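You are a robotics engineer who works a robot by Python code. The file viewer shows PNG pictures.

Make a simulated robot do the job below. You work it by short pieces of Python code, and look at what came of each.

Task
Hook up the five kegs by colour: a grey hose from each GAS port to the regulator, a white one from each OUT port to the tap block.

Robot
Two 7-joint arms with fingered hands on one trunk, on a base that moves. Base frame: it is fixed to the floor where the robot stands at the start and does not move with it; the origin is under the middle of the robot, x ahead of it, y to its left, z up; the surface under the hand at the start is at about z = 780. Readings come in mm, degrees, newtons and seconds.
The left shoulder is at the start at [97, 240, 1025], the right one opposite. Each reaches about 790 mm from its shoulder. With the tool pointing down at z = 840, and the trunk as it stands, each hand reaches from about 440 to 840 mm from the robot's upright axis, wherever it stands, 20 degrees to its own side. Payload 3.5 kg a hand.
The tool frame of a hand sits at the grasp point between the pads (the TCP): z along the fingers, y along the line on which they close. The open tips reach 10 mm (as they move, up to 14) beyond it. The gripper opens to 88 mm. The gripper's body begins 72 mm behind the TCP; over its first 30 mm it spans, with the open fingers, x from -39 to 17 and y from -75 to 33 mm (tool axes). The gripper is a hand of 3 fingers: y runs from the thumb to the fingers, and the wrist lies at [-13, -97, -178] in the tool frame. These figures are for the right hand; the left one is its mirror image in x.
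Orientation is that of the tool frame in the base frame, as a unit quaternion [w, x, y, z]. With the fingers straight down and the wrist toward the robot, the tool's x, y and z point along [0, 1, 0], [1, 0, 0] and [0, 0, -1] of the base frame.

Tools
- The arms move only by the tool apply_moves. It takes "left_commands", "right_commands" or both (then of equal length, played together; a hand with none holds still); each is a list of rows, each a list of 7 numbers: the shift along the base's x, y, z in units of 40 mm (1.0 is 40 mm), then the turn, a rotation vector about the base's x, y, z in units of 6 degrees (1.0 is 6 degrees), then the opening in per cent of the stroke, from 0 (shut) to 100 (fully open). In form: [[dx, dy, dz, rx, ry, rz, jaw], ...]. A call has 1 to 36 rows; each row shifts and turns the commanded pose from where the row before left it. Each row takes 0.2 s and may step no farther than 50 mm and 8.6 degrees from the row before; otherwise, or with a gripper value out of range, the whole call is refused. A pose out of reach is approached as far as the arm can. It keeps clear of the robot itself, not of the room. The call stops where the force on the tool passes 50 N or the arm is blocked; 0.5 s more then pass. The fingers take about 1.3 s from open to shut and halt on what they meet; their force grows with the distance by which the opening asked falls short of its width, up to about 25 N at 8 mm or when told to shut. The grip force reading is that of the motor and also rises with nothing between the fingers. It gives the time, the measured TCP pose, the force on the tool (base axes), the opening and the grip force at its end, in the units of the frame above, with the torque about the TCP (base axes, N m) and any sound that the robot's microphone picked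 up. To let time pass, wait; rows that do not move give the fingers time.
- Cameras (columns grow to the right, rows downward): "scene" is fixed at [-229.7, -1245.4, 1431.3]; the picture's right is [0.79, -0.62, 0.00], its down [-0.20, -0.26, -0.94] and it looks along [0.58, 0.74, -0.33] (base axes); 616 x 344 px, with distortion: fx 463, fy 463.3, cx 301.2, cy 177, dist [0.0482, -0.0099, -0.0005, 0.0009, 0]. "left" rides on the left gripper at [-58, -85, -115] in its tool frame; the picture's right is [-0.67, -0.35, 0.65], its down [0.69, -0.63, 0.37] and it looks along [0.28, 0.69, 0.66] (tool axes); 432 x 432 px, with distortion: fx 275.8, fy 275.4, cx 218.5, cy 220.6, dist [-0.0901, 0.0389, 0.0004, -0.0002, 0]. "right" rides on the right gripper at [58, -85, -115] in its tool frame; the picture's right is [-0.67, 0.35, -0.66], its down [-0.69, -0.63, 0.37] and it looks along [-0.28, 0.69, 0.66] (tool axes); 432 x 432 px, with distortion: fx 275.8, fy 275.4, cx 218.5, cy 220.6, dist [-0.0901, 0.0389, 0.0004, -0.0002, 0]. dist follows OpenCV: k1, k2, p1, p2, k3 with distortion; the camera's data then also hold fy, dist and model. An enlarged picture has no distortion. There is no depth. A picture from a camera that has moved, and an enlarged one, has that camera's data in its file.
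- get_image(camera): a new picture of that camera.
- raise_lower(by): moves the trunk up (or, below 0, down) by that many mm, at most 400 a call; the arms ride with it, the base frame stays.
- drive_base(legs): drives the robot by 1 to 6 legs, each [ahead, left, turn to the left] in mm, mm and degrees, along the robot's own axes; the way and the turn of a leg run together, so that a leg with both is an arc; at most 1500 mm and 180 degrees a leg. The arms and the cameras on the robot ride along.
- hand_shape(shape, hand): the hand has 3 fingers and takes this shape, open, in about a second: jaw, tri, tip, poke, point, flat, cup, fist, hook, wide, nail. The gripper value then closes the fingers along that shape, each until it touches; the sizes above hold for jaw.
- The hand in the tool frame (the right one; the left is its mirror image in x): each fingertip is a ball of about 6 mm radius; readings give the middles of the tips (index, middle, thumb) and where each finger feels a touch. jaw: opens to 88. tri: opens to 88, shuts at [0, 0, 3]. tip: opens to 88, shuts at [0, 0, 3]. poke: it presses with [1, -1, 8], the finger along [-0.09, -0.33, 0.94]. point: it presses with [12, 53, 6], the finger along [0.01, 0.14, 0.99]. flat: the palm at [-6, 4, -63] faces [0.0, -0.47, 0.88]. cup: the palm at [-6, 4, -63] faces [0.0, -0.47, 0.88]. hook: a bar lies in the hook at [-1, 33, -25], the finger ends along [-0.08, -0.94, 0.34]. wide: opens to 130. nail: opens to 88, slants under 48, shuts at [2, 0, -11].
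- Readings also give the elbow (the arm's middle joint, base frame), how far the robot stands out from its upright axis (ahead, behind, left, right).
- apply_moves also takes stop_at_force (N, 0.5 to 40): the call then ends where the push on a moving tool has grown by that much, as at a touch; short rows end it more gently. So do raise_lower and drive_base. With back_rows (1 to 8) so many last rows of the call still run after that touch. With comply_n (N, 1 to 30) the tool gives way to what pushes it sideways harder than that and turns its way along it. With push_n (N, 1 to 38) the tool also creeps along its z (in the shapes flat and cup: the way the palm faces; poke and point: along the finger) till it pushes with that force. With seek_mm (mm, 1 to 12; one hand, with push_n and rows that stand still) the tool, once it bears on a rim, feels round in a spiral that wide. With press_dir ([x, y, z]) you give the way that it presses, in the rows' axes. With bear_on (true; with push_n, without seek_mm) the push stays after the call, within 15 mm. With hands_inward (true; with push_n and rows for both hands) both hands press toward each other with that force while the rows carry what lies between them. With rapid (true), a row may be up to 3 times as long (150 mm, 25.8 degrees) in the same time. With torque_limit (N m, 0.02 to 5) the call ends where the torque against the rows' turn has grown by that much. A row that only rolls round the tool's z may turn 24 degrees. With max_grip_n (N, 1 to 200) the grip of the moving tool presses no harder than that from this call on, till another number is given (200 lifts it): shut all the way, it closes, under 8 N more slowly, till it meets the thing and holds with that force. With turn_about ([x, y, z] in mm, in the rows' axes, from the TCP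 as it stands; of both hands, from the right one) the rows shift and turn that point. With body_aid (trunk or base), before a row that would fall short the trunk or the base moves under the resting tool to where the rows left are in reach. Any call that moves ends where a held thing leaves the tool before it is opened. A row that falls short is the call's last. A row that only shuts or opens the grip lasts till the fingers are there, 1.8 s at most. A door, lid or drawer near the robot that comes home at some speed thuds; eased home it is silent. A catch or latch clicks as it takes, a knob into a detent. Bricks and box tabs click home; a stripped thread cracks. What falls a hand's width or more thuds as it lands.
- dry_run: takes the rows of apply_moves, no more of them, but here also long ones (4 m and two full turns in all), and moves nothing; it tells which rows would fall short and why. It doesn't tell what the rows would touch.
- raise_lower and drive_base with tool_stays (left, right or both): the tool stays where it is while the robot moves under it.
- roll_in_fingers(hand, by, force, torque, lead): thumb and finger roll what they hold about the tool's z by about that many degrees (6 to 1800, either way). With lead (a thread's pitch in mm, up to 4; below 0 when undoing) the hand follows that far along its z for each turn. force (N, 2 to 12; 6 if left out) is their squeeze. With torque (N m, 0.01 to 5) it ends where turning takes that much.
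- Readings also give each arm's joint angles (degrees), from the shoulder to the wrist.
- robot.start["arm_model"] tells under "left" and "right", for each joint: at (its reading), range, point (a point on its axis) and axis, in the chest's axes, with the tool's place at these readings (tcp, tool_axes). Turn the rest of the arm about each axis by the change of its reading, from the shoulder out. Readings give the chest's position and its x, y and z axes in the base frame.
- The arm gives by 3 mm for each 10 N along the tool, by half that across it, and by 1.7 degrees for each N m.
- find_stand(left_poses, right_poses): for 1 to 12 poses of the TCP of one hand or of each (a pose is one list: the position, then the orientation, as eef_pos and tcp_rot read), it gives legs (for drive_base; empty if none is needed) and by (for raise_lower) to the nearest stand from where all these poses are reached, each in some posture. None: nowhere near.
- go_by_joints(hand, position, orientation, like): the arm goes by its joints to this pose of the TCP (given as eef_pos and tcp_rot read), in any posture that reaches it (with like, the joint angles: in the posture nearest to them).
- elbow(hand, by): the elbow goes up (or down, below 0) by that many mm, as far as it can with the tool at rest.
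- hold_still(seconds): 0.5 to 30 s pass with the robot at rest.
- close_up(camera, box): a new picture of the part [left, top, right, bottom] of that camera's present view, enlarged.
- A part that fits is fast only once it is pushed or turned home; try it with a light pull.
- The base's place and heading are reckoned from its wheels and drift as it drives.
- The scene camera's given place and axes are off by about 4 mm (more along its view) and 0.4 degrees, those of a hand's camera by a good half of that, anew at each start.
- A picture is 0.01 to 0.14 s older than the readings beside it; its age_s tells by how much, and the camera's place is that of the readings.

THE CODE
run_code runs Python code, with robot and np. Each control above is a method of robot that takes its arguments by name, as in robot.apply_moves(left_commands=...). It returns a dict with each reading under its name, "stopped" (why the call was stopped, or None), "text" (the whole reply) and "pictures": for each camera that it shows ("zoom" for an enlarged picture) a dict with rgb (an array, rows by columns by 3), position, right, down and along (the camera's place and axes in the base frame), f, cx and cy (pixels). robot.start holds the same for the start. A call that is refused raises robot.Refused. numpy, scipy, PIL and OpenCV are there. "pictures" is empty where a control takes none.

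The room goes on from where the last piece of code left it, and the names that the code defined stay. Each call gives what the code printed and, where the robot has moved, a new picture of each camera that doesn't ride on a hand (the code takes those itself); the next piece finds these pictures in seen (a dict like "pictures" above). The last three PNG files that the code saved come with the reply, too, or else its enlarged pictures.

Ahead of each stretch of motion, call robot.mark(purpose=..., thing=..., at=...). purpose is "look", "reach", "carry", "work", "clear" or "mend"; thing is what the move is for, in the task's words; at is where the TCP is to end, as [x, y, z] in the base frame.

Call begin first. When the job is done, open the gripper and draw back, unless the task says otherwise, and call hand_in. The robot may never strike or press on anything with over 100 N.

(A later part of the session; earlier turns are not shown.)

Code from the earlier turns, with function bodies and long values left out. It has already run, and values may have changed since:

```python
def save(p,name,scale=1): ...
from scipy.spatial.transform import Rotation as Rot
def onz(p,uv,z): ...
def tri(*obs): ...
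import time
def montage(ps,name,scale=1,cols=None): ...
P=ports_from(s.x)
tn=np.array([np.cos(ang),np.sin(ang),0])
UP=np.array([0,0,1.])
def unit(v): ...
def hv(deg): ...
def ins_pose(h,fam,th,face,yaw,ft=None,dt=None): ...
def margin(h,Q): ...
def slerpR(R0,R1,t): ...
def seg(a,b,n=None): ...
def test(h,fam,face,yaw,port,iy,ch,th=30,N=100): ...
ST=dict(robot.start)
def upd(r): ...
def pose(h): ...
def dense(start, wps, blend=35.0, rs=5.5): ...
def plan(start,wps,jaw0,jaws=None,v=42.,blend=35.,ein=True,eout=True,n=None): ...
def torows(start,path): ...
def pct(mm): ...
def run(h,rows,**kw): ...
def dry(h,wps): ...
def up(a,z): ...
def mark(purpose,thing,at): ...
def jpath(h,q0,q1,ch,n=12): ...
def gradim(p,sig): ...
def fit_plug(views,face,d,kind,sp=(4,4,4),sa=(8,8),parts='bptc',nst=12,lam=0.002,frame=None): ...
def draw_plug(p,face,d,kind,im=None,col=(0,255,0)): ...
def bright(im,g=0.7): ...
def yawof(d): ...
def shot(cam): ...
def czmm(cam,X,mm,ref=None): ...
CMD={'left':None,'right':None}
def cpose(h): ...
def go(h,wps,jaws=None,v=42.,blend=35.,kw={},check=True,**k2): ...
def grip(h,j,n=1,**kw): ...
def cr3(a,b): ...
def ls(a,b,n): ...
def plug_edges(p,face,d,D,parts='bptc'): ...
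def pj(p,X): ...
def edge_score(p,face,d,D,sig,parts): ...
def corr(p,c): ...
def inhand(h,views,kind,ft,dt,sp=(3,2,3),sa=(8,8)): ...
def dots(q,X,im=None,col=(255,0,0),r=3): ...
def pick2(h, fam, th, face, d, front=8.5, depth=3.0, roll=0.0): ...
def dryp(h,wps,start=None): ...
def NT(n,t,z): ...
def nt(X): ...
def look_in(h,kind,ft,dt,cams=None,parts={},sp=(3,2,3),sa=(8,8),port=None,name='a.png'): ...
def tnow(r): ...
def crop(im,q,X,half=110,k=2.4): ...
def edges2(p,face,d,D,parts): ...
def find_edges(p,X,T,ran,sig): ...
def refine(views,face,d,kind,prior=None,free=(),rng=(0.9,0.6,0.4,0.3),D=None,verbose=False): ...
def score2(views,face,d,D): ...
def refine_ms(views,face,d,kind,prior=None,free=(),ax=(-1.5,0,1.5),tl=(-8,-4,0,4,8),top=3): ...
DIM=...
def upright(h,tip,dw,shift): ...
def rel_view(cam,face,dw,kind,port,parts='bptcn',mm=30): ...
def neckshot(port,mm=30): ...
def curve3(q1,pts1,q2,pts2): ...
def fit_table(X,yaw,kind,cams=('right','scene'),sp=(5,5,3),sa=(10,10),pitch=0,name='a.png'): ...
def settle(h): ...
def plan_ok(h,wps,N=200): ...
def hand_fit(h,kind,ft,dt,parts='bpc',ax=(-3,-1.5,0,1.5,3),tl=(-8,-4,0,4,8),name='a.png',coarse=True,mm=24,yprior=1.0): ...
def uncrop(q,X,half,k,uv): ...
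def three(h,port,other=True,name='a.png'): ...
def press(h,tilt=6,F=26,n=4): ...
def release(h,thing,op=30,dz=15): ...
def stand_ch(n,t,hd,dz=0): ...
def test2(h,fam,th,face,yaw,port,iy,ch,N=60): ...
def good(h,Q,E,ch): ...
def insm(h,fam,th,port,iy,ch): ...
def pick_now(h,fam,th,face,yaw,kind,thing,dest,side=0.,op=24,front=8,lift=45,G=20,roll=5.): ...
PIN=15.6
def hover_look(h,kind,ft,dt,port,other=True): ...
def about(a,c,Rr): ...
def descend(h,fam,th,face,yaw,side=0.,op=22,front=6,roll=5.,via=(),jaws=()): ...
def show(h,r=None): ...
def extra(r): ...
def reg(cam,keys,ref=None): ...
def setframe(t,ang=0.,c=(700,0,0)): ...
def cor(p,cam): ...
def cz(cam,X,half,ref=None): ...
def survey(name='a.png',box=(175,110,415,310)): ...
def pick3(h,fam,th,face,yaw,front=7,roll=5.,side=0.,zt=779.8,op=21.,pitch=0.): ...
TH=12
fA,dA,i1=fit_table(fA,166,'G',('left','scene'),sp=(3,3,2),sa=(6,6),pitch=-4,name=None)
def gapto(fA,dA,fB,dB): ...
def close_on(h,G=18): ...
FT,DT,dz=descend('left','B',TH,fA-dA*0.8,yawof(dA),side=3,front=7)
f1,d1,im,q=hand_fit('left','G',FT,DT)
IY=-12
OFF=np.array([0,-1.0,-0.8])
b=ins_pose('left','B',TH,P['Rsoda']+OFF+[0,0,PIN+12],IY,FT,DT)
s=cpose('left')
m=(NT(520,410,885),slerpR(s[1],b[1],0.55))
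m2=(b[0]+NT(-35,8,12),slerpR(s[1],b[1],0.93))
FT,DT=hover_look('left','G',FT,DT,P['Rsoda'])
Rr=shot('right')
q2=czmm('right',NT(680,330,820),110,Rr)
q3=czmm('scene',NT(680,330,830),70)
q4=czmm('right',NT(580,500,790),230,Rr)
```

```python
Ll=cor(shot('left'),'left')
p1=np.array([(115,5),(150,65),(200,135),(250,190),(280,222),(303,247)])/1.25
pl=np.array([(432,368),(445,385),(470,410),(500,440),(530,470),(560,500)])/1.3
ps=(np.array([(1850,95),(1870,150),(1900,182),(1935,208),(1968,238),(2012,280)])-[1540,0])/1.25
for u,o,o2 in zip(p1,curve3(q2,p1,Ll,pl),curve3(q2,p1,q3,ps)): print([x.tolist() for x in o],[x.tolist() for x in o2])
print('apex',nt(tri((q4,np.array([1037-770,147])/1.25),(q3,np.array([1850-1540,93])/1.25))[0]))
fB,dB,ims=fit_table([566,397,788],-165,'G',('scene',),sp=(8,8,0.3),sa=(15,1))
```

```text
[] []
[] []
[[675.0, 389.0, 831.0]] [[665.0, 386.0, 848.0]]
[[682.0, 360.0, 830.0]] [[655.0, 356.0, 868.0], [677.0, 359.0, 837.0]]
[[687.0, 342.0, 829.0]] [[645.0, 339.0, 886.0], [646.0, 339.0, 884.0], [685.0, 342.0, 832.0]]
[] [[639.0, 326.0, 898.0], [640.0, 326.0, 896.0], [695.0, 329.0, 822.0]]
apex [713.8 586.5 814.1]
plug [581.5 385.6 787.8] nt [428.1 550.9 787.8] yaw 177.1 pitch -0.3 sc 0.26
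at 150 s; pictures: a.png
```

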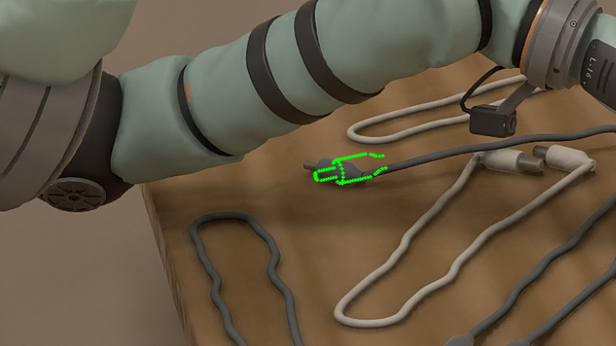

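```python
for uv in ((1042,160),(1050,200),(1062,245),(1085,280),(1110,310)): print(nt(onz(q4,(np.array(uv)-[770,0])/1.25,826)).round())
def Rtool(zdir,ydir):
    z=unit(zdir); y=unit(np.asarray(ydir,float)-z*(z@ydir)); return np.array([np.cross(y,z),y,z]).T
H0=NT(672,485,826); hd=unit(NT(0.08,1,0)); fw=np.cross(hd,UP)
Rh=Rtool(fw*np.sin(np.radians(35))-UP*np.cos(np.radians(35)),fw)
s=pose('left'); CMD['left']=None
pre=(H0-Rh[:,2]*50,Rh); w1=(s[0]+NT(-40,10,12),slerpR(s[1],Rh,0.1))
mark('mend','grey hose for the soda keg, pull the dropped plug out by its hose',H0)
r=go('left',[w1,pre],jaws=[pct(15),pct(22)])
Rr=shot('right'); q2=czmm('right',H0,70,Rr); q1=czmm('left',H0,60); q3=czmm('scene',H0,70)
montage([bright(dots(q,H0)) for q in (q1,q2,q3)],'a.png',1.1)
```

```text
[701. 566. 826.]
[684. 524. 826.]
[668. 478. 826.]
[668. 439. 826.]
[674. 403. 826.]
t 153.4  l p [764.8, 257.6, 866.4] F [-0.1, 0.4, -0.1] w 22.2 gf 0.1 q [53, 11, 0, 96, 39, -68, 15] ez 797
   err [-0.4  1.  -0.6] ang 0.34 rows 15
at 153 s; pictures: scene
```

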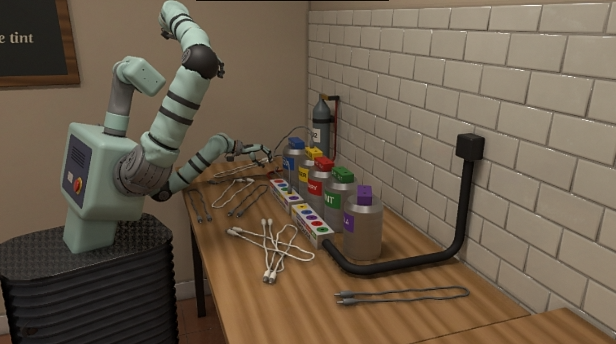

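```python
def montage(ps,name,scale=1,cols=None):
    ims=[np.asarray(p['rgb'] if isinstance(p,dict) else p).astype(np.uint8) for p in ps]; cols=cols or len(ims); rows=[]
    H=max(i.shape[0] for i in ims)
    for k in range(0,len(ims),cols): rows.append(np.hstack([np.pad(i,((0,H-i.shape[0]),(0,0),(0,0))) for i in ims[k:k+cols]]))
    W=max(r_.shape[1] for r_ in rows); M=np.vstack([np.pad(r_,((0,0),(0,W-r_.shape[1]),(0,0))) for r_ in rows])
    save({'rgb':M},name,min(scale,1900/W))
print(nt(np.array(ST['left_elbow'])))
r=upd(robot.elbow(hand='left',by=170)); show('left'); extra(r); print(nt(np.array(ST['left_elbow']))); CMD['left']=None
Rr=shot('right'); q2=czmm('right',H0,70,Rr); q1=czmm('left',H0,60); q3=czmm('scene',H0,70)
montage([bright(dots(q,H0)) for q in (q1,q2,q3)],'a.png',1)
```

```text
[224.2 506.9 797.1]
t 155.0  l p [764.6, 257.7, 866.8] F [0.5, 0.3, -0.4] w 22.2 gf 0.0 q [76, 55, -58, 98, 29, -44, 76] ez 962
[216.9 667.6 962.3]
at 155 s; pictures: scene, a.png
```

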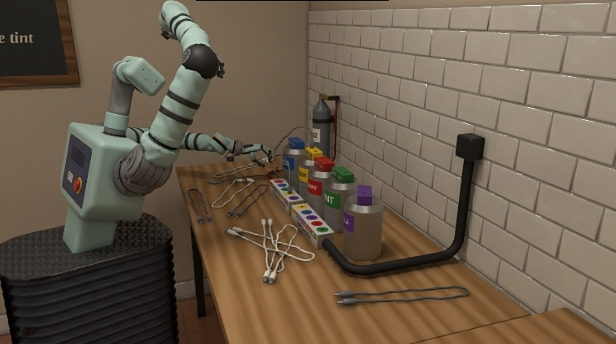

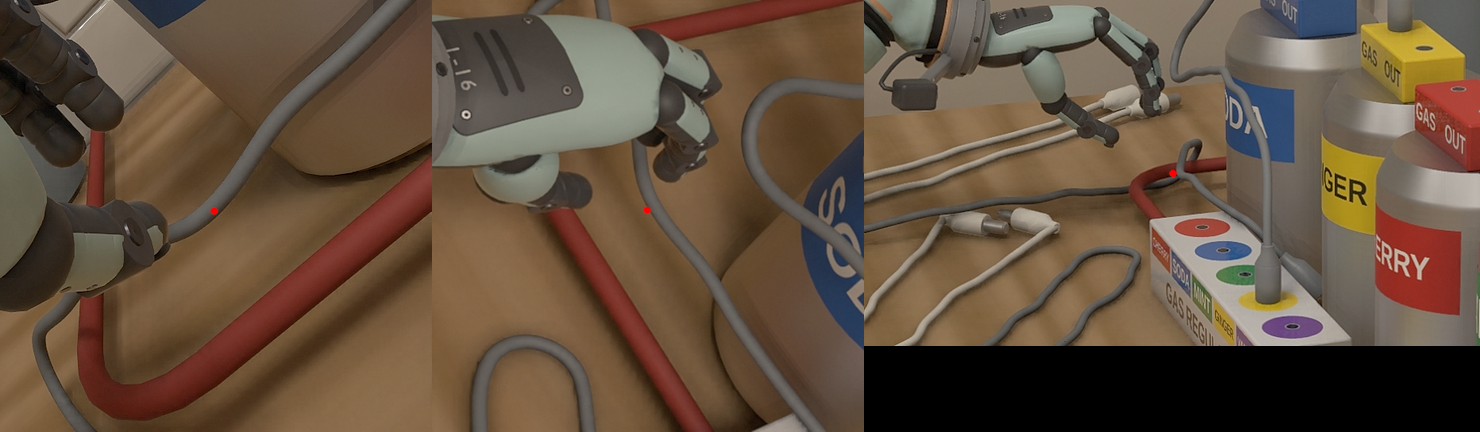

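```python
pl=np.array([(170,238),(210,204),(245,163),(280,112),(320,72),(355,42)]); pr=np.array([(642,165),(646,190),(657,210),(680,243),(715,280),(745,335)])-[432,0]
C=curve3(q2,pr,q1,pl); print([[x.tolist() for x in o] for o in C])
```

```text
[[[684.0, 504.0, 823.0]], [[677.0, 492.0, 826.0]], [[676.0, 484.0, 827.0]], [[675.0, 467.0, 829.0]], [[677.0, 448.0, 832.0]], [[675.0, 424.0, 833.0]]]
at 155 s; pictures: none, as the robot has not moved
```

```python
H0=NT(676.5,476,828); Rh=Rtool(tn*np.sin(np.radians(27))-UP*np.cos(np.radians(27)),tn)
g=(H0-Rh[:,2]*1.0+Rh[:,1]*1.5,Rh)
r=go('left',[(g[0]-Rh[:,2]*16,Rh)],jaws=[pct(15)],v=25)
r=go('left',[g],v=6,kw=dict(stop_at_force=4),ein=False)
r=grip('left',0,max_grip_n=12); print(ST['left_fingertips']); CMD['left']=None
s=pose('left'); Rz=lambda a_: Rot.from_euler('z',a_,degrees=True).as_matrix()
lift=(s[0]+NT(-22,6,55),Rot.from_rotvec(tn*np.radians(-14)).as_matrix()@s[1])
print('plug-side dir z',(lift[1]@[-1,0,0])[2])
r=go('left',[lift],v=15)
q2=czmm('right',NT(670,370,850),130); q3=czmm('scene',NT(660,380,850),80); montage([bright(q2['rgb']),bright(q3['rgb'])],'a.png',1.3)
```

```text
t 156.3  l p [788.0, 236.1, 843.5] F [0.5, -0.3, -0.3] w 16.2 gf 0.0 q [82, 48, -62, 88, 40, -50, 73] ez 969
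   err [ 1.1 -1.3 -0.3] ang 0.35 rows 4
t 157.5  l p [794.5, 232.1, 830.2] F [-0.2, 0.1, 0.3] w 13.7 gf 0.0 q [82, 46, -63, 84, 38, -48, 72] ez 962
   err [ 0.7 -3.   0.6] ang 0.44 rows 4
t 158.6  l p [794.6, 232.2, 830.3] F [-0.2, -0.1, 0.4] w 0.1 gf 11.1 q [82, 46, -63, 84, 38, -48, 73] ez 963
[[-5.8, 5.0, 3.9], [9.8, 1.2, 3.7], [-0.6, -9.6, 3.7]]
plug-side dir z 0.24321364081407448
t 160.7  l p [775.4, 247.1, 886.1] F [-0.3, 0.6, 0.3] w 0.1 gf 12.6 q [83, 54, -60, 91, 51, -45, 75] ez 990
   err [-0.3  2.2  0.8] ang 0.48 rows 8
at 161 s; pictures: scene, a.png
```

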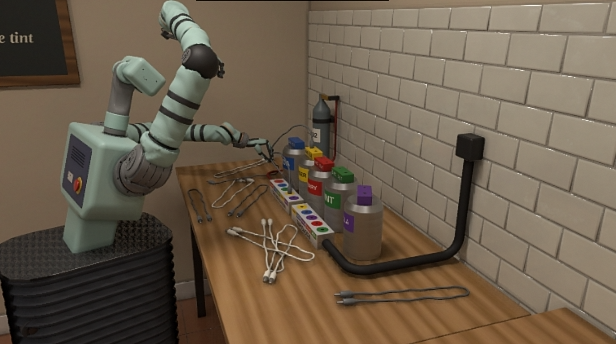

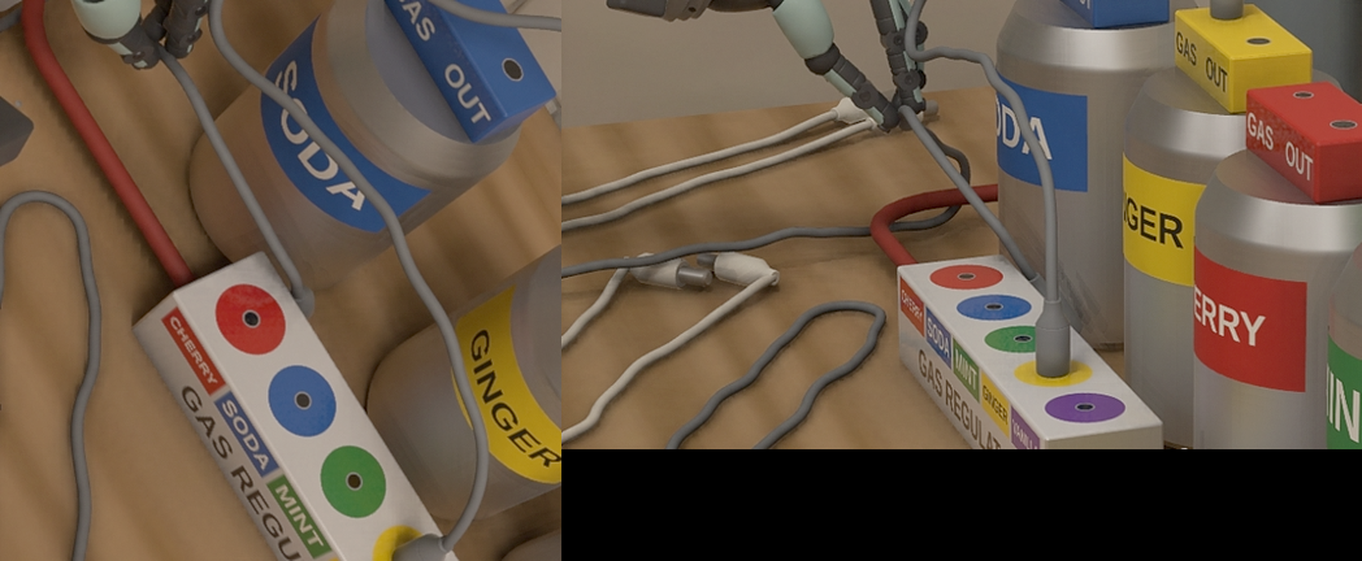

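```python
s=cpose('left')
r=go('left',[(NT(615,455,945),s[1]),(NT(565,465,950),Rz(-12)@s[1])],v=18)
q2=czmm('right',NT(620,400,860),150); q3=czmm('scene',NT(600,420,850),130); montage([bright(q2['rgb']),bright(q3['rgb'])],'a.png',1.3)
```

```text
t 163.0  l p [683.9, 263.4, 950.0] F [0.1, -0.1, -1.4] w 0.1 gf 11.9 q [85, 72, -58, 111, 69, -41, 64] ez 1039
   err [0.1 2.9 0. ] ang 0.38 rows 10
at 164 s; pictures: scene, a.png
```

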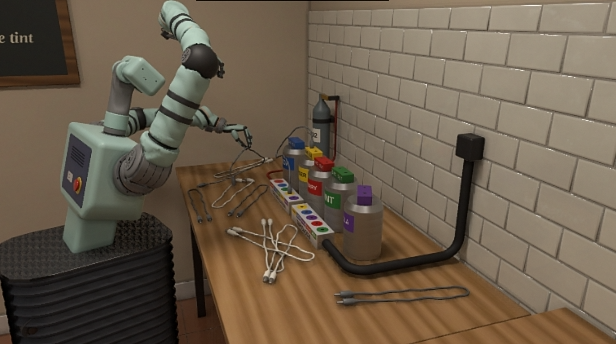

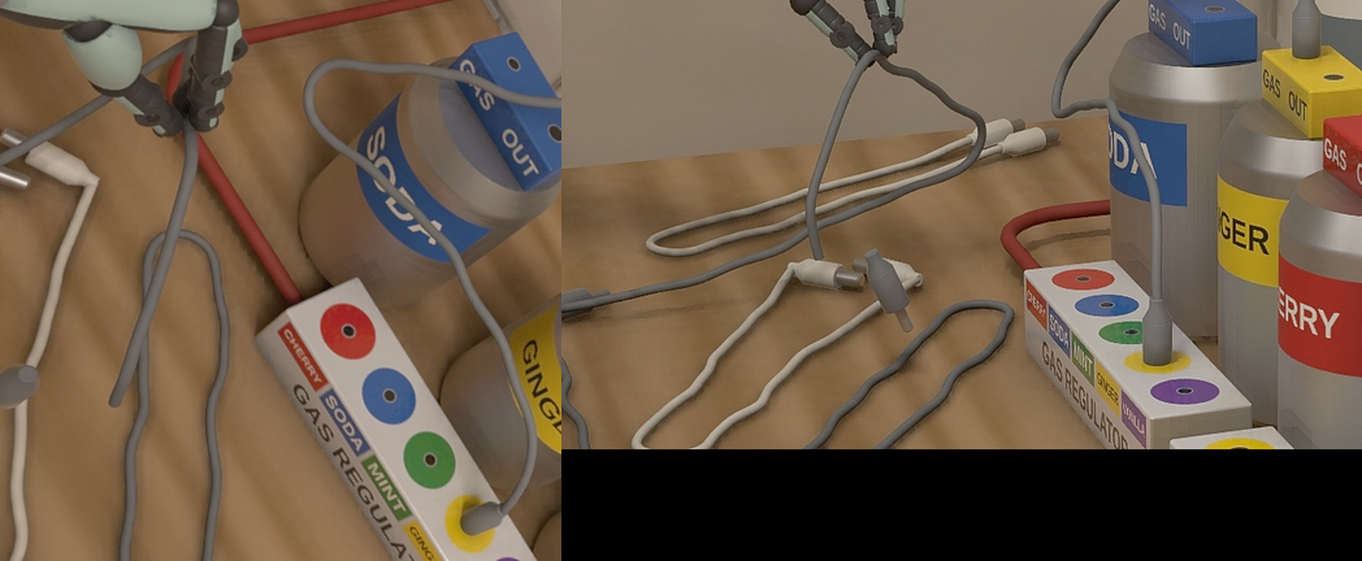

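```python
q2=czmm('right',NT(540,420,850),150); q3=czmm('scene',NT(520,460,850),130); montage([bright(q2['rgb']),bright(q3['rgb'])],'a.png',1.3)
```

```text
at 166 s; pictures: a.png
```

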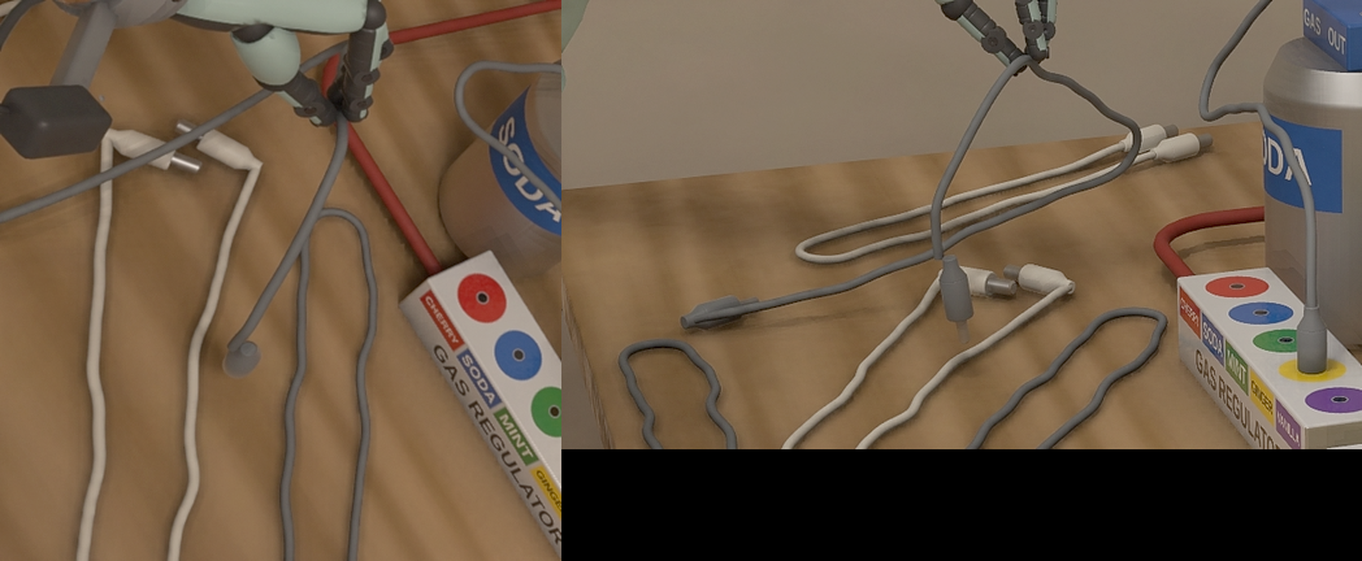

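```python
Xp,e=tri((q2,np.array([243,362])/1.3),(q3,np.array([958-562,300])/1.3)); s=cpose('left'); print(nt(Xp),nt(Xp-s[0]),e)
off=Xp-s[0]; R2=Rz(28); off2=R2@off; tipdz=off[2]-24
w1=(NT(574,245,786)-np.r_[off2[:2],tipdz],R2@s[1]); print(nt(w1[0]))
R3=Rot.from_rotvec(tn*np.radians(10)).as_matrix()@Rz(12)@s[1]
w2=(NT(588,375,890),slerpR(w1[1],R3,0.5)); w3=(NT(592,428,815),R3)
r=go('left',[up(w1,8),up(w1,-8),w2,w3],v=20,blend=12)
q2=czmm('right',NT(580,330,800),150); q3=czmm('scene',NT(520,400,820),150); montage([bright(q2['rgb']),bright(q3['rgb'])],'a.png',1.3)
```

```text
[501.5 388.6 831.2] [ -63.5  -76.4 -118.8] [0.3, 0.3]
[594.2 342.3 928.8]
t 170.4  l p [697.2, 218.4, 812.3] F [0.7, -0.1, -0.2] w 0.1 gf 12.4 q [80, 54, -71, 109, 30, -61, 99] ez 969
   err [-0.4  1.5 -2.7] ang 0.28 rows 18
at 170 s; pictures: scene, a.png
```

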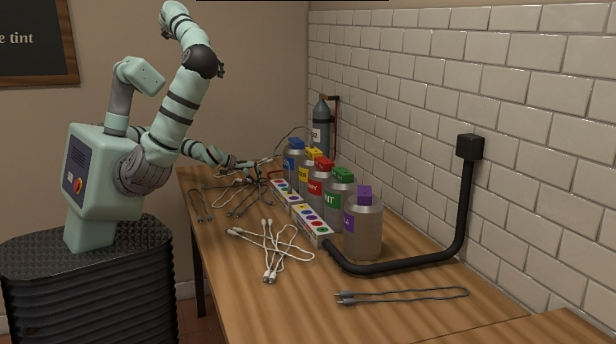

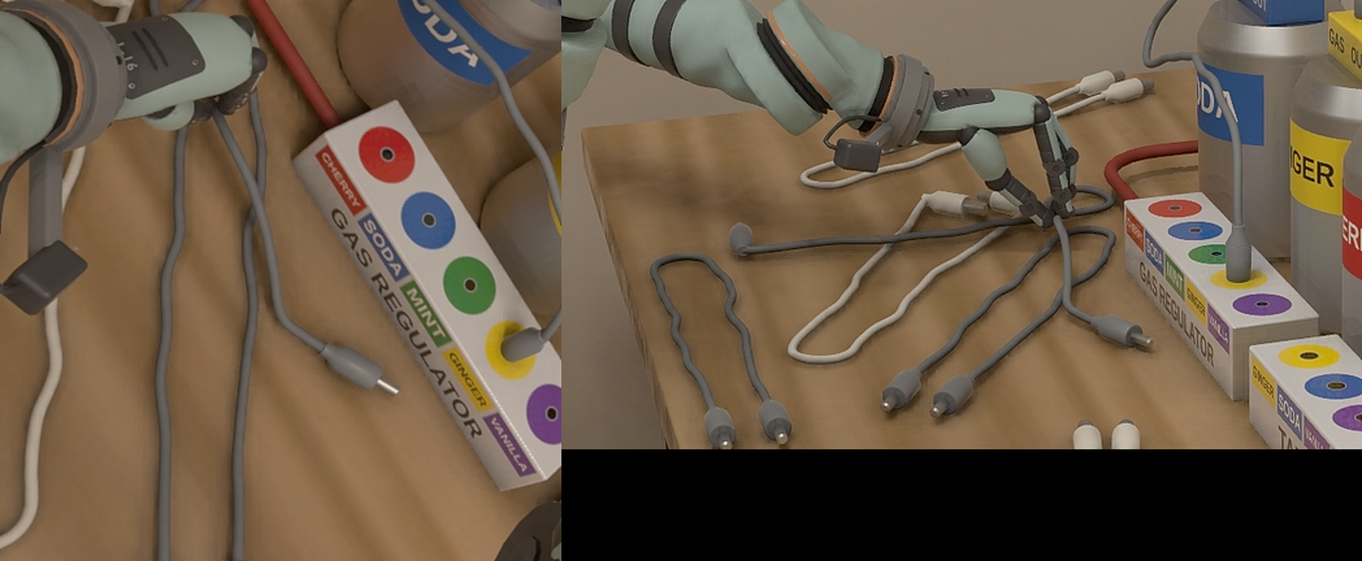

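```python
s=cpose('left'); r=run('left',[[0,0,0,0,0,0,pct(20)]])
r=go('left',[up(s,45)],jaws=[pct(22)],v=25)
X=onz(q2,np.array([378,382])/1.3,788); X2=onz(q2,np.array([330,353])/1.3,788)
fA,dA,ims=fit_table(X,yawof(X-X2),'G',('right','scene'),sp=(8,8,1.5),sa=(12,3))
```

```text
t 171.6  l p [697.2, 218.2, 812.4] F [-0.3, 0.1, -0.5] w 21.3 gf 0.0 q [80, 54, -71, 109, 30, -61, 99] ez 969
t 172.5  l p [697.1, 219.7, 859.4] F [0.7, 0.0, -1.0] w 22.7 gf 0.1 q [86, 57, -70, 111, 39, -63, 98] ez 1000
   err [-0.5  2.8 -0.6] ang 0.21 rows 2
plug [648.3  48.6 790.1] nt [598.9 252.8 790.1] yaw -73.1 pitch 3.5 sc 0.50
at 172 s; pictures: scene, a.png
```

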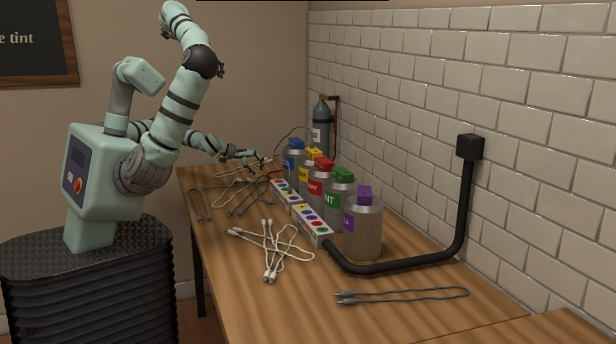

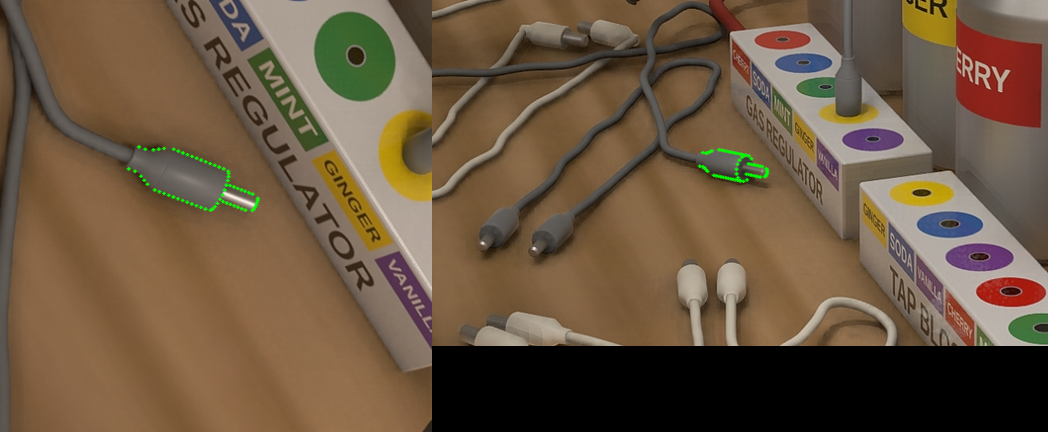

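```python
src=r'''
def own_shot(h,ft,mm=24):
    p,R=pose(h); m=1 if h=='right' else -1; cp=np.array([58*m,-85,-115.])
    Rt=np.array([[-0.67,0.35*m,-0.66*m],[-0.69*m,-0.63,0.37],[-0.28*m,0.69,0.66]]); c=Rt@(np.asarray(ft)-cp)
    u,v=218.5+275.8*c[0]/c[2],220.6+275.4*c[1]/c[2]; half=mm*275.8/c[2]
    q=cor(robot.close_up(camera=h,box=[int(u-half),int(v-half),int(u+half),int(v+half)])['pictures']['zoom'],h); q['tool']=(p,R); return q
def fast_fit(q,kind,ft,dt,sg=(1.6,0.6,1.3,4.,6.),n=260,rounds=4,y0=None):
    p,R=q['tool']; D=DIM[kind]; ft=np.asarray(ft,float); dt=unit(dt); s=np.sign(dt[0]); ppm=q['f']/150
    x0=np.array([ft[0],ft[1]-dt[1]*ft[0]/dt[0],ft[2]-dt[2]*ft[0]/dt[0],np.degrees(np.arctan(dt[1]/abs(dt[0]))),np.degrees(np.arctan(dt[2]/abs(dt[0])))]); sg=np.array(sg)
    if y0 is not None: x0[1]=y0
    def un(x):
        d=np.array([s,np.tan(np.radians(x[3])),np.tan(np.radians(x[4]))]); f=np.array([0,x[1],x[2]])+d*abs(x[0]); return p+R@f,R@unit(d)
    rs=np.random.RandomState(0); mu=x0.copy(); C=np.diag(sg**2)
    for k in range(rounds):
        X=rs.multivariate_normal(mu,C,n if k==0 else n//2); sig=round(max(0.9,(0.6,0.45,0.3,0.2,0.2)[k]*ppm),1)
        v=np.array([edge_score(q,*un(x),D,sig,'fpc') for x in X])-0.003*(((X-x0)/sg)**2).sum(1)
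        E=X[np.argsort(-v)[:14]]; mu=E.mean(0); C=np.cov(E.T)*1.5+np.diag((sg*0.08)**2)
    f,d=un(E[0]); q['parts']='bpc'; out=[]
    los=unit(f-q['position'])
    for a_,t_ in ((0,0),(0.8,0),(-0.8,0),(0,3.5),(0,-3.5)):
        f2,d2,info,ims=refine([q],f+a_*d,unit(d+np.radians(t_)*los),kind,rng=(0.7,0.35)); out.append((score2([q],f2,d2,D),f2,d2,info,ims))
    out.sort(key=lambda x:-x[0]); sc,f,d,info,ims=out[0]; f1,d1=R.T@(f-p),R.T@d
    print('inhand',f1,'yaw %.1f pitch %.1f z0 %.1f y0 %.1f sc %.3f'%(np.degrees(np.arcsin(d1[1])),np.degrees(np.arcsin(d1[2])),f1[2]-d1[2]*f1[0]/d1[0],f1[1]-d1[1]*f1[0]/d1[0],sc),info['inl'])
    return f1,d1,ims[0],sc,info['inl'][0]
def tame(h,f1,d1,y0=-0.5,w=0.5):
    # slide along the line of sight toward the y that the fingers imply
    cp=np.array([58*(1 if h=='right' else -1),-85,-115.]); los=unit(f1-cp); y=f1[1]-d1[1]*f1[0]/d1[0]
    return f1-los*(y-y0)/los[1]*w
'''
open('/workdir/fit5.py','w').write(src); exec(src)
TH=2
a,FT,DT=pick3('left','B',TH,fA,-82,side=-2,op=20,roll=2); print(nt(a[0]))
mark('reach','grey hose for the soda keg, first plug',a[0])
r=go('left',[up(a,62)],jaws=[pct(20)])
fA,dA,ims=fit_table(fA,yawof(dA),'G',('left','scene'),sp=(3,3,1.5),sa=(6,3))
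```

```text
[592.2 263.  790.7]
t 174.3  l p [647.0, 60.7, 851.0] F [0.0, 0.3, 0.2] w 21.2 gf 0.0 q [104, 20, -71, 82, 84, -112, 128] ez 1021
   err [ 1.8  0.3 -1.7] ang 0.21 rows 7
plug [648.4  48.  790.7] nt [599.2 252.2 790.7] yaw -73.5 pitch 4.1 sc 0.52
at 174 s; pictures: scene, a.png
```

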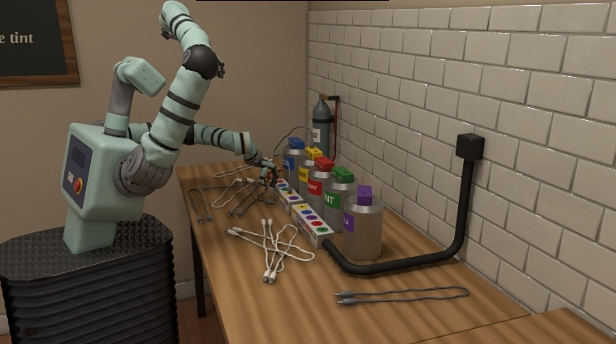

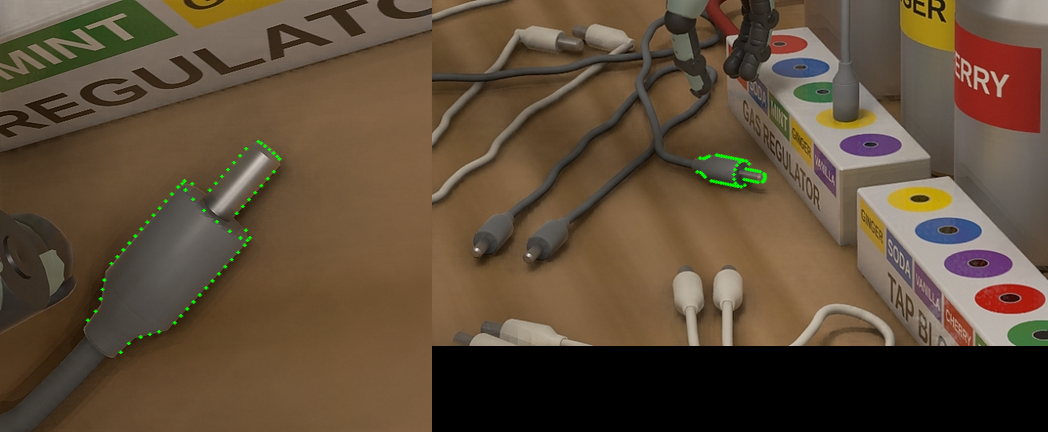

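```python
def reyaw(f,d,yaw): return f-12*d+12*hv(yaw)
FT,DT,dz=descend('left','B',5.5,reyaw(fA,dA,-80),-80,side=-2,op=20,front=6.5,roll=2)
if dz<1.5:
    r=grip('left',0,max_grip_n=6,push_n=2.5,press_dir=[0,0,-1]); CMD['left']=None
    t0=time.time(); q=own_shot('left',FT); f1,d1,im,sc,inl=fast_fit(q,'G',FT,DT); print(time.time()-t0); montage([im],'a.png',1.2)
```

```text
t 176.2  l p [641.9, 60.4, 795.2] F [0.4, 0.1, 0.1] w 21.2 gf 0.1 q [97, 19, -74, 84, 74, -106, 131] ez 982
   err [-1.7  1.4  2.7] ang 0.50 rows 4
t 177.0  l p [644.1, 59.1, 792.0] F [-0.3, 0.0, -1.2] w 21.2 gf 0.1 q [97, 18, -74, 83, 74, -105, 131] ez 981
   above nominal 1.0 xy [0.5 0.1]
t 178.3  l p [642.3, 60.5, 789.4] F [2.0, 0.2, 3.7] w 12.4 gf 6.2 q [97, 18, -74, 83, 73, -105, 131] ez 981
   | left_touch: [[-5.4, 7.3, 3.1], [11.5, 7.7, 5.8], [-0.3, -9.1, 3.8]]
inhand [-13.3   2.1   3.1] yaw 3.6 pitch 3.9 z0 2.2 y0 1.3 sc 0.236 [0.79]
1.2113888263702393
at 178 s; pictures: scene, a.png
```

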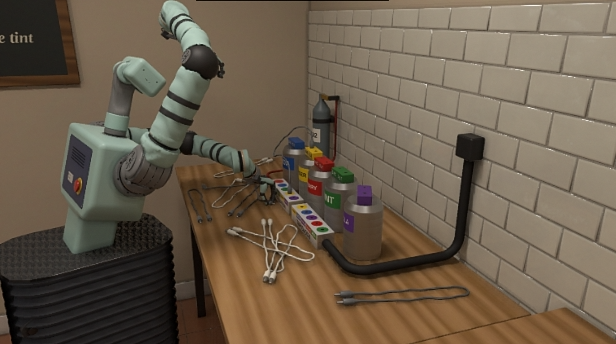

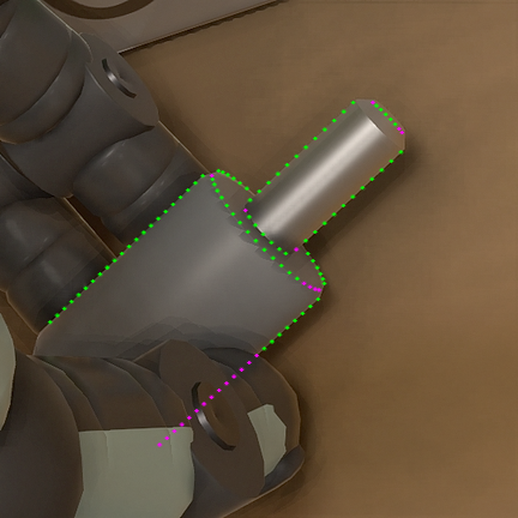

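```python
src=r'''
def ins_tilt(h,ft,dt,tipw,iy,hp):
    # hand pose with the plug upright sideways, and the hand pitched down by hp degrees (at least the upright pitch); tip at tipw
    b=ins_pose(h,'B',5,np.asarray(tipw)+[0,0,PIN],iy,ft,dt); th=np.degrees(np.arcsin(-b[1][2,2])); tau=float(np.clip(hp-th,0,10))
    ax=unit(np.cross(UP,hv(iy))); return about(b,np.asarray(tipw,float),Rot.from_rotvec(ax*np.radians(tau)).as_matrix()),tau
def feed(h,kind,ft,dt,port,iy,hp,thing,drift=True):
    q=own_shot(h,ft); f1,d1,im,sc,inl=fast_fit(q,kind,ft,dt); FEED.update(im=im,f=f1,d=d1)
    if inl<0.55 or abs(d1[2])>0.3: print('poor fit or pivoted'); return None
    f1=tame(h,f1,d1); b,tau=ins_tilt(h,f1,d1,port+[0,0,3],iy,hp); CMD[h]=None
    mark('work',thing,b[0]+[0,0,-19])
    r=go(h,[b],v=25,n=3,check=False); p,R=pose(h); e=(b[0]-p); e[2]=0
    bk=-hv(iy)*23*np.sin(np.radians(tau)); j=0
    rows=[[*((e*0.8+[0,0,-2])/40).tolist(),0,0,0,j],[0,0,-3/40,0,0,0,j],[0,0,-3/40,0,0,0,j]]+[[*((bk/2+[0,0,-3.5])/40).tolist(),0,0,0,j]]*2
    r=run(h,rows,stop_at_force=6); CMD[h]=None; depth=b[0][2]-pose(h)[0][2]-3; print('   tau %.1f depth %.1f'%(tau,depth)); FEED.update(f=f1,tau=tau,b=b); return depth
FEED={}
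'''
open('/workdir/mot5.py','w').write(src); exec(src)
FT,DT=tame('left',f1,d1),d1; IY=-10; port=P['Rsoda']+[-0.4,-1.2,-0.8]
mark('carry','grey hose for the soda keg, first plug',port+[0,0,12])
b,tau=ins_tilt('left',FT,DT,port+[0,0,12],IY,11); s=pose('left'); CMD['left']=None
m=(NT(600,295,880),slerpR(s[1],b[1],0.6))
r=go('left',[(s[0]+NT(-6,0,55),s[1]),m,(b[0]+NT(-20,0,8),slerpR(s[1],b[1],0.95)),b],kw=dict(max_grip_n=15))
if not r['stopped']:
    dep=feed('left','G',FT,DT,port,IY,11,'grey hose plug into the regulator SODA port')
    if dep is not None and dep>7: ok=press('left'); print('snap',ok)
q1,q3,q2=three('left',P['Rsoda']); montage([FEED['im']],'b.png',1)
```

```text
t 183.5  l p [722.7, 87.6, 870.1] F [0.2, -0.2, -0.2] w 10.0 gf 15.4 q [112, 39, -108, 95, -16, -39, 59] ez 1078
   | left_touch: [[-6.5, 7.9, 2.8], [8.4, 5.7, 2.8], [-1.0, -8.3, 2.3]]
   err [-1.1  0.4 -1.3] ang 0.37 rows 20
inhand [-12.1   1.9  -0.3] yaw 6.4 pitch -10.8 z0 2.0 y0 0.6 sc 0.212 [0.64]
t 184.8  l p [724.7, 84.8, 864.5] F [0.4, -0.2, -0.9] w 10.0 gf 14.7 q [106, 36, -108, 93, -24, -49, 58] ez 1042
   | left_touch: [[-6.0, 7.9, 2.7], [8.5, 6.6, 4.0], [-1.3, -8.3, 2.6]]
   err [ 0.1 -1.9  3.6] ang 0.36 rows 3
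t 186.4 stopped in row 5 (left hand): the force on the tool changed by as much as was asked; the commanded pose now lies on the row's line, as far along as the tool got l p [725.1, 87.7, 856.2] F [-0.6, -0.1, 0.2] w 9.7 gf 14.9 q [106, 36, -109, 92, -25, -50, 60] ez 1042
   | left_touch: [[-6.7, 7.6, 3.0], [7.5, 5.3, 2.7], [-0.5, -8.3, 3.1]]
   tau 10.0 depth 1.7
at 186 s; pictures: scene, a.png, b.png
```

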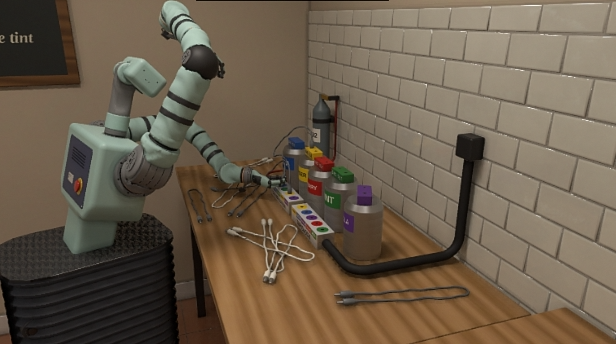

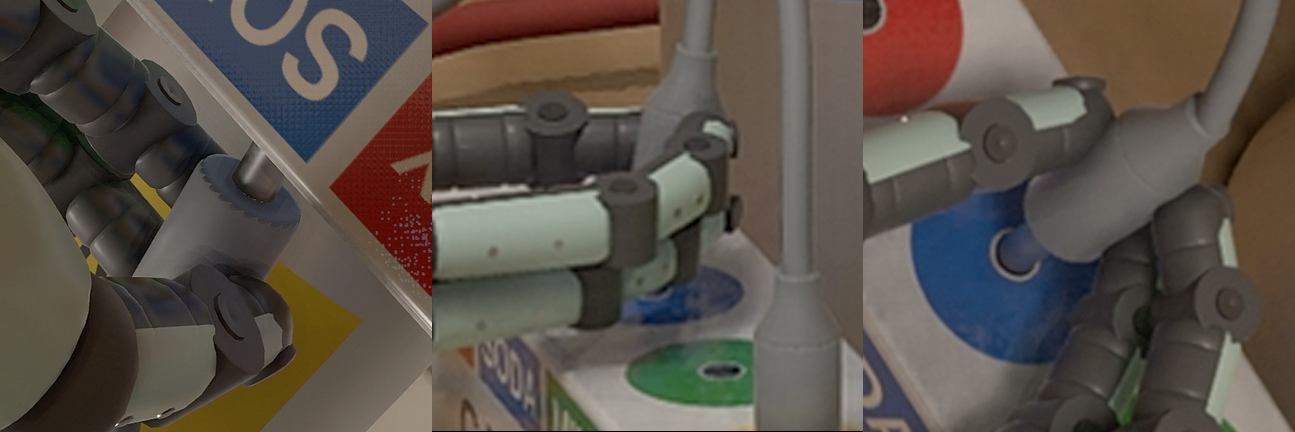

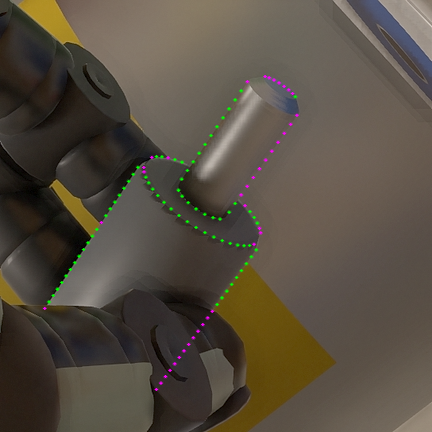

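```python
p,R=pose('left'); print('hand pitch',np.degrees(np.arcsin(-R[2,2])),'cam z',(p+R@[-58,-85,-115])[2])
ax=unit(np.cross(UP,hv(IY))); piv=R@np.array([0,0,2.5])
rows=[[*((-hv(IY)*0.85+[0,0,-1.2])/40).tolist(),*(ax*2.6/6).tolist(),0]]*6
r=run('left',rows,max_grip_n=8,stop_at_force=8,turn_about=piv.tolist()); CMD['left']=None; print(ST['left_fingertips'])
q1,q3,q2=three('left',P['Rsoda'])
```

```text
hand pitch -1.3452973167707134 cam z 805.438584514855
t 188.0  l p [721.1, 89.3, 850.5] F [0.2, -1.3, 3.7] w 9.8 gf 8.1 q [114, 38, -112, 94, -13, -36, 58] ez 1079
   | left_touch: [[-4.1, 8.0, 2.4], [7.9, 6.6, 3.6], [1.5, -7.8, 2.7]]
[[-3.9, 10.5, 2.4], [9.1, 10.4, 3.2], [0.4, -11.6, 2.8]]
at 188 s; pictures: scene, a.png
```

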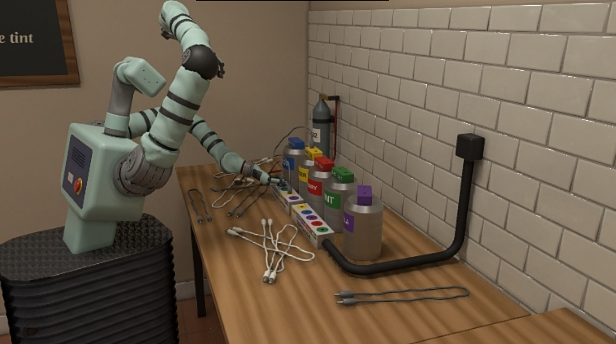

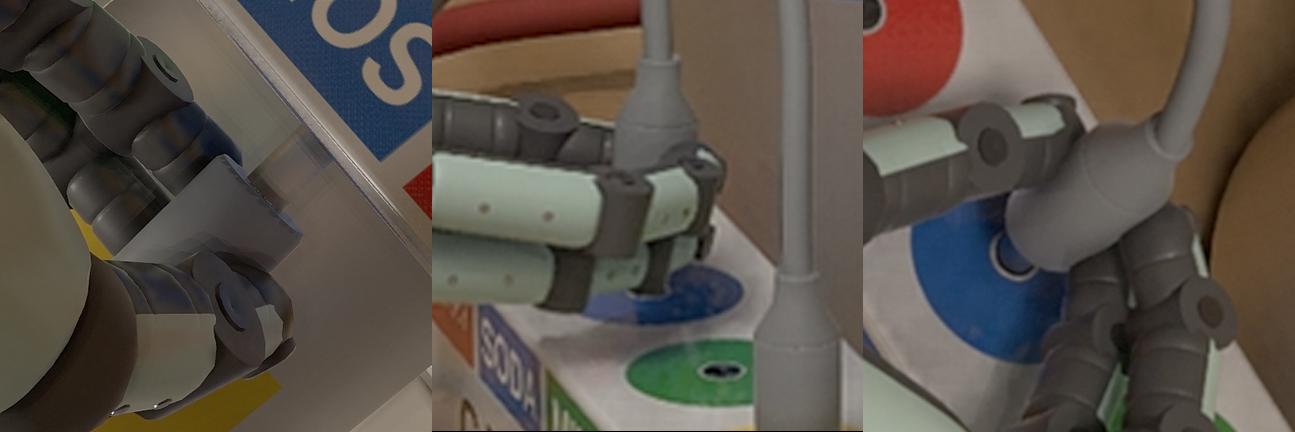

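```python
r=run('left',[[0,0,-1/40,0,0,0,0]],max_grip_n=25)
ok=press('left',tilt=2,n=5); print('snap',ok)
q1,q3,q2=three('left',P['Rsoda'])
```

```text
t 188.6  l p [721.9, 87.5, 849.0] F [1.2, -1.8, 5.2] w 9.8 gf 24.9 q [114, 37, -112, 94, -13, -36, 58] ez 1081
   | left_touch: [[-6.8, 7.3, 3.1], [8.3, 5.9, 1.8], [0.3, -8.3, 2.6]]
t 190.5  l p [720.0, 87.7, 839.8] F [-0.2, -2.2, 26.6] w 8.8 gf 25.0 q [112, 37, -111, 92, -14, -34, 58] ez 1070
   | left_touch: [[-3.6, 8.8, 6.4], [10.9, 6.4, 1.9], [3.0, -8.0, 2.2]]
   | heard: snap
[[-3.3, 10.0, 3.2], [9.5, 8.8, 1.7], [1.9, -9.7, 2.0]]
snap True
at 191 s; pictures: scene, a.png
```

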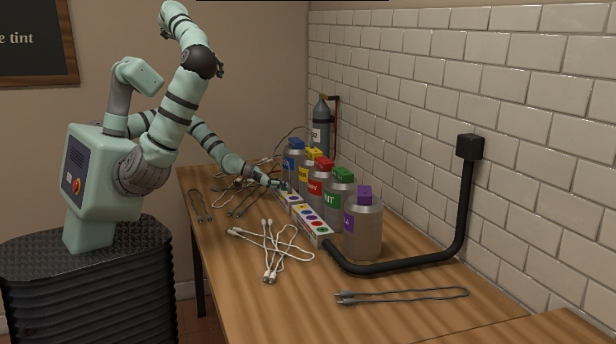

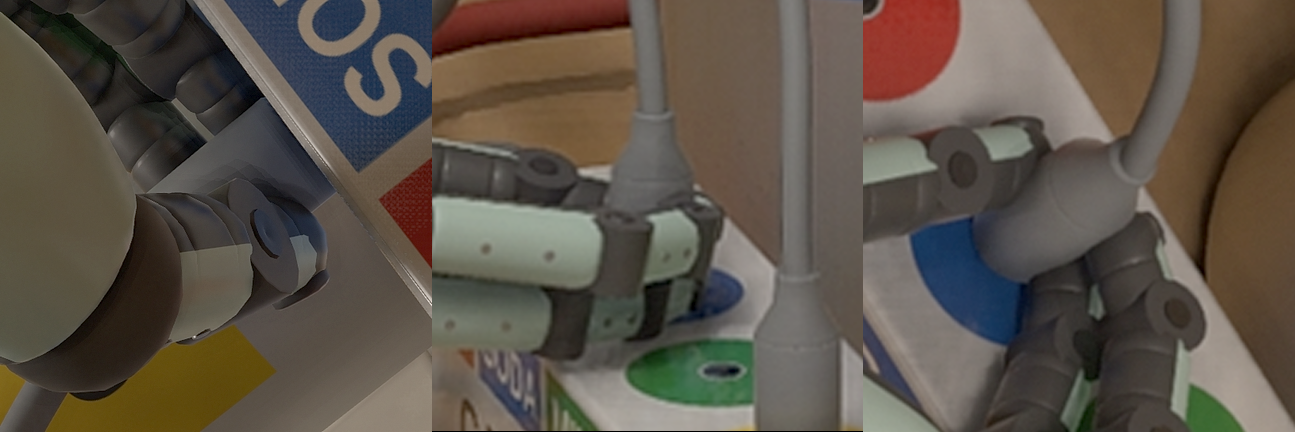

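```python
release('left','grey plug in the regulator SODA port',op=26,dz=17)
qs=survey('a.png',(185,110,345,225)); Rr=shot('right'); qr=czmm('right',NT(560,470,820),260,Rr); save({'rgb':bright(qr['rgb'],0.85)},'b.png',1.5)
```

```text
t 192.2  l p [721.0, 89.8, 845.5] F [0.1, -0.7, -0.7] w 27.5 gf 0.0 q [114, 38, -112, 94, -12, -34, 56] ez 1081
at 192 s; pictures: scene, a.png, b.png
```

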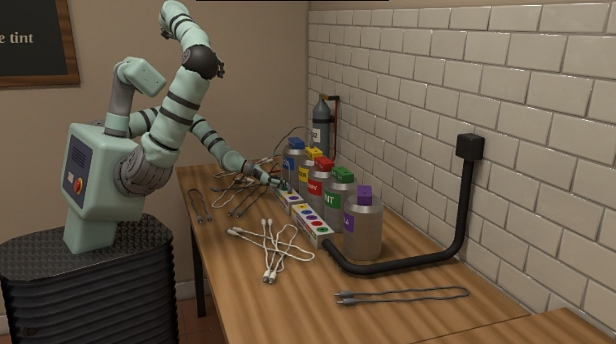

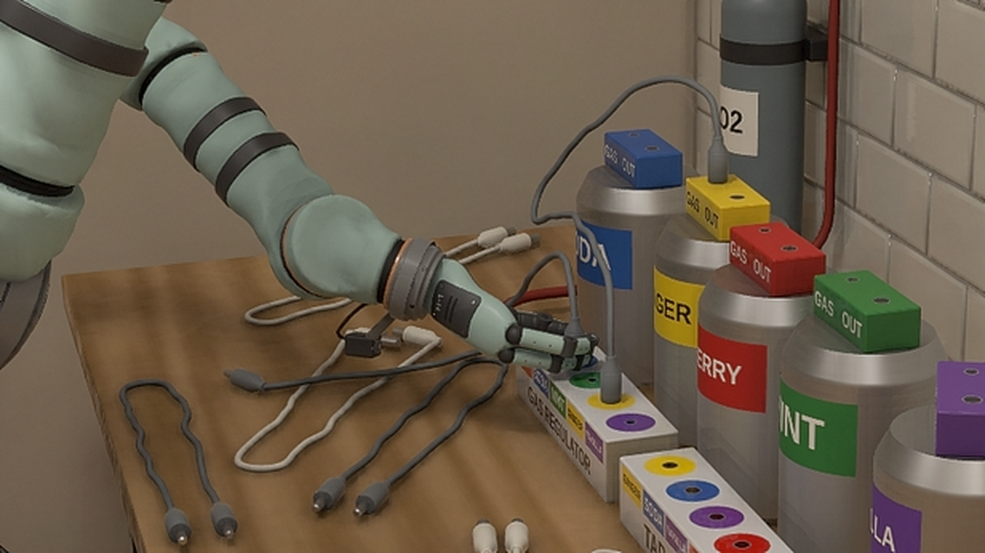

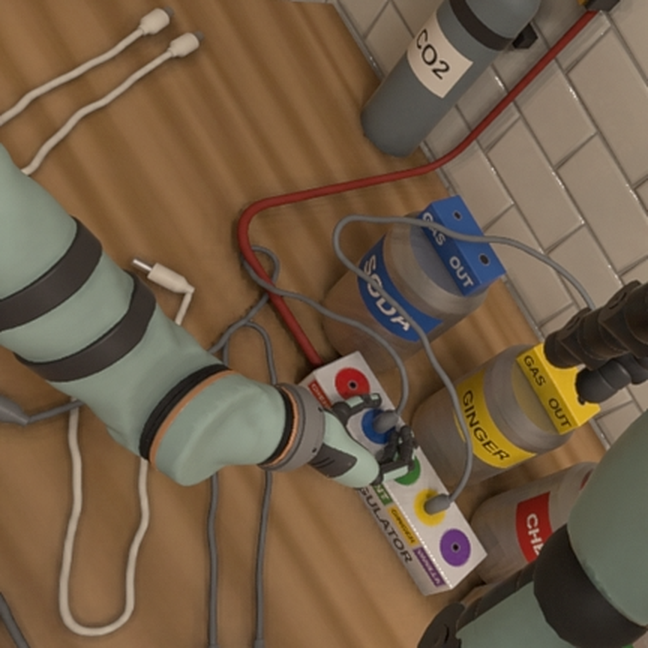

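```python
q=czmm('right',NT(660,495,800),60,Rr); q3=czmm('scene',NT(660,495,800),45); q1=shot('left'); montage([bright(q['rgb']),bright(q3['rgb']),bright(q1['rgb'])],'a.png',1.3)
```

```text
at 192 s; pictures: a.png
```

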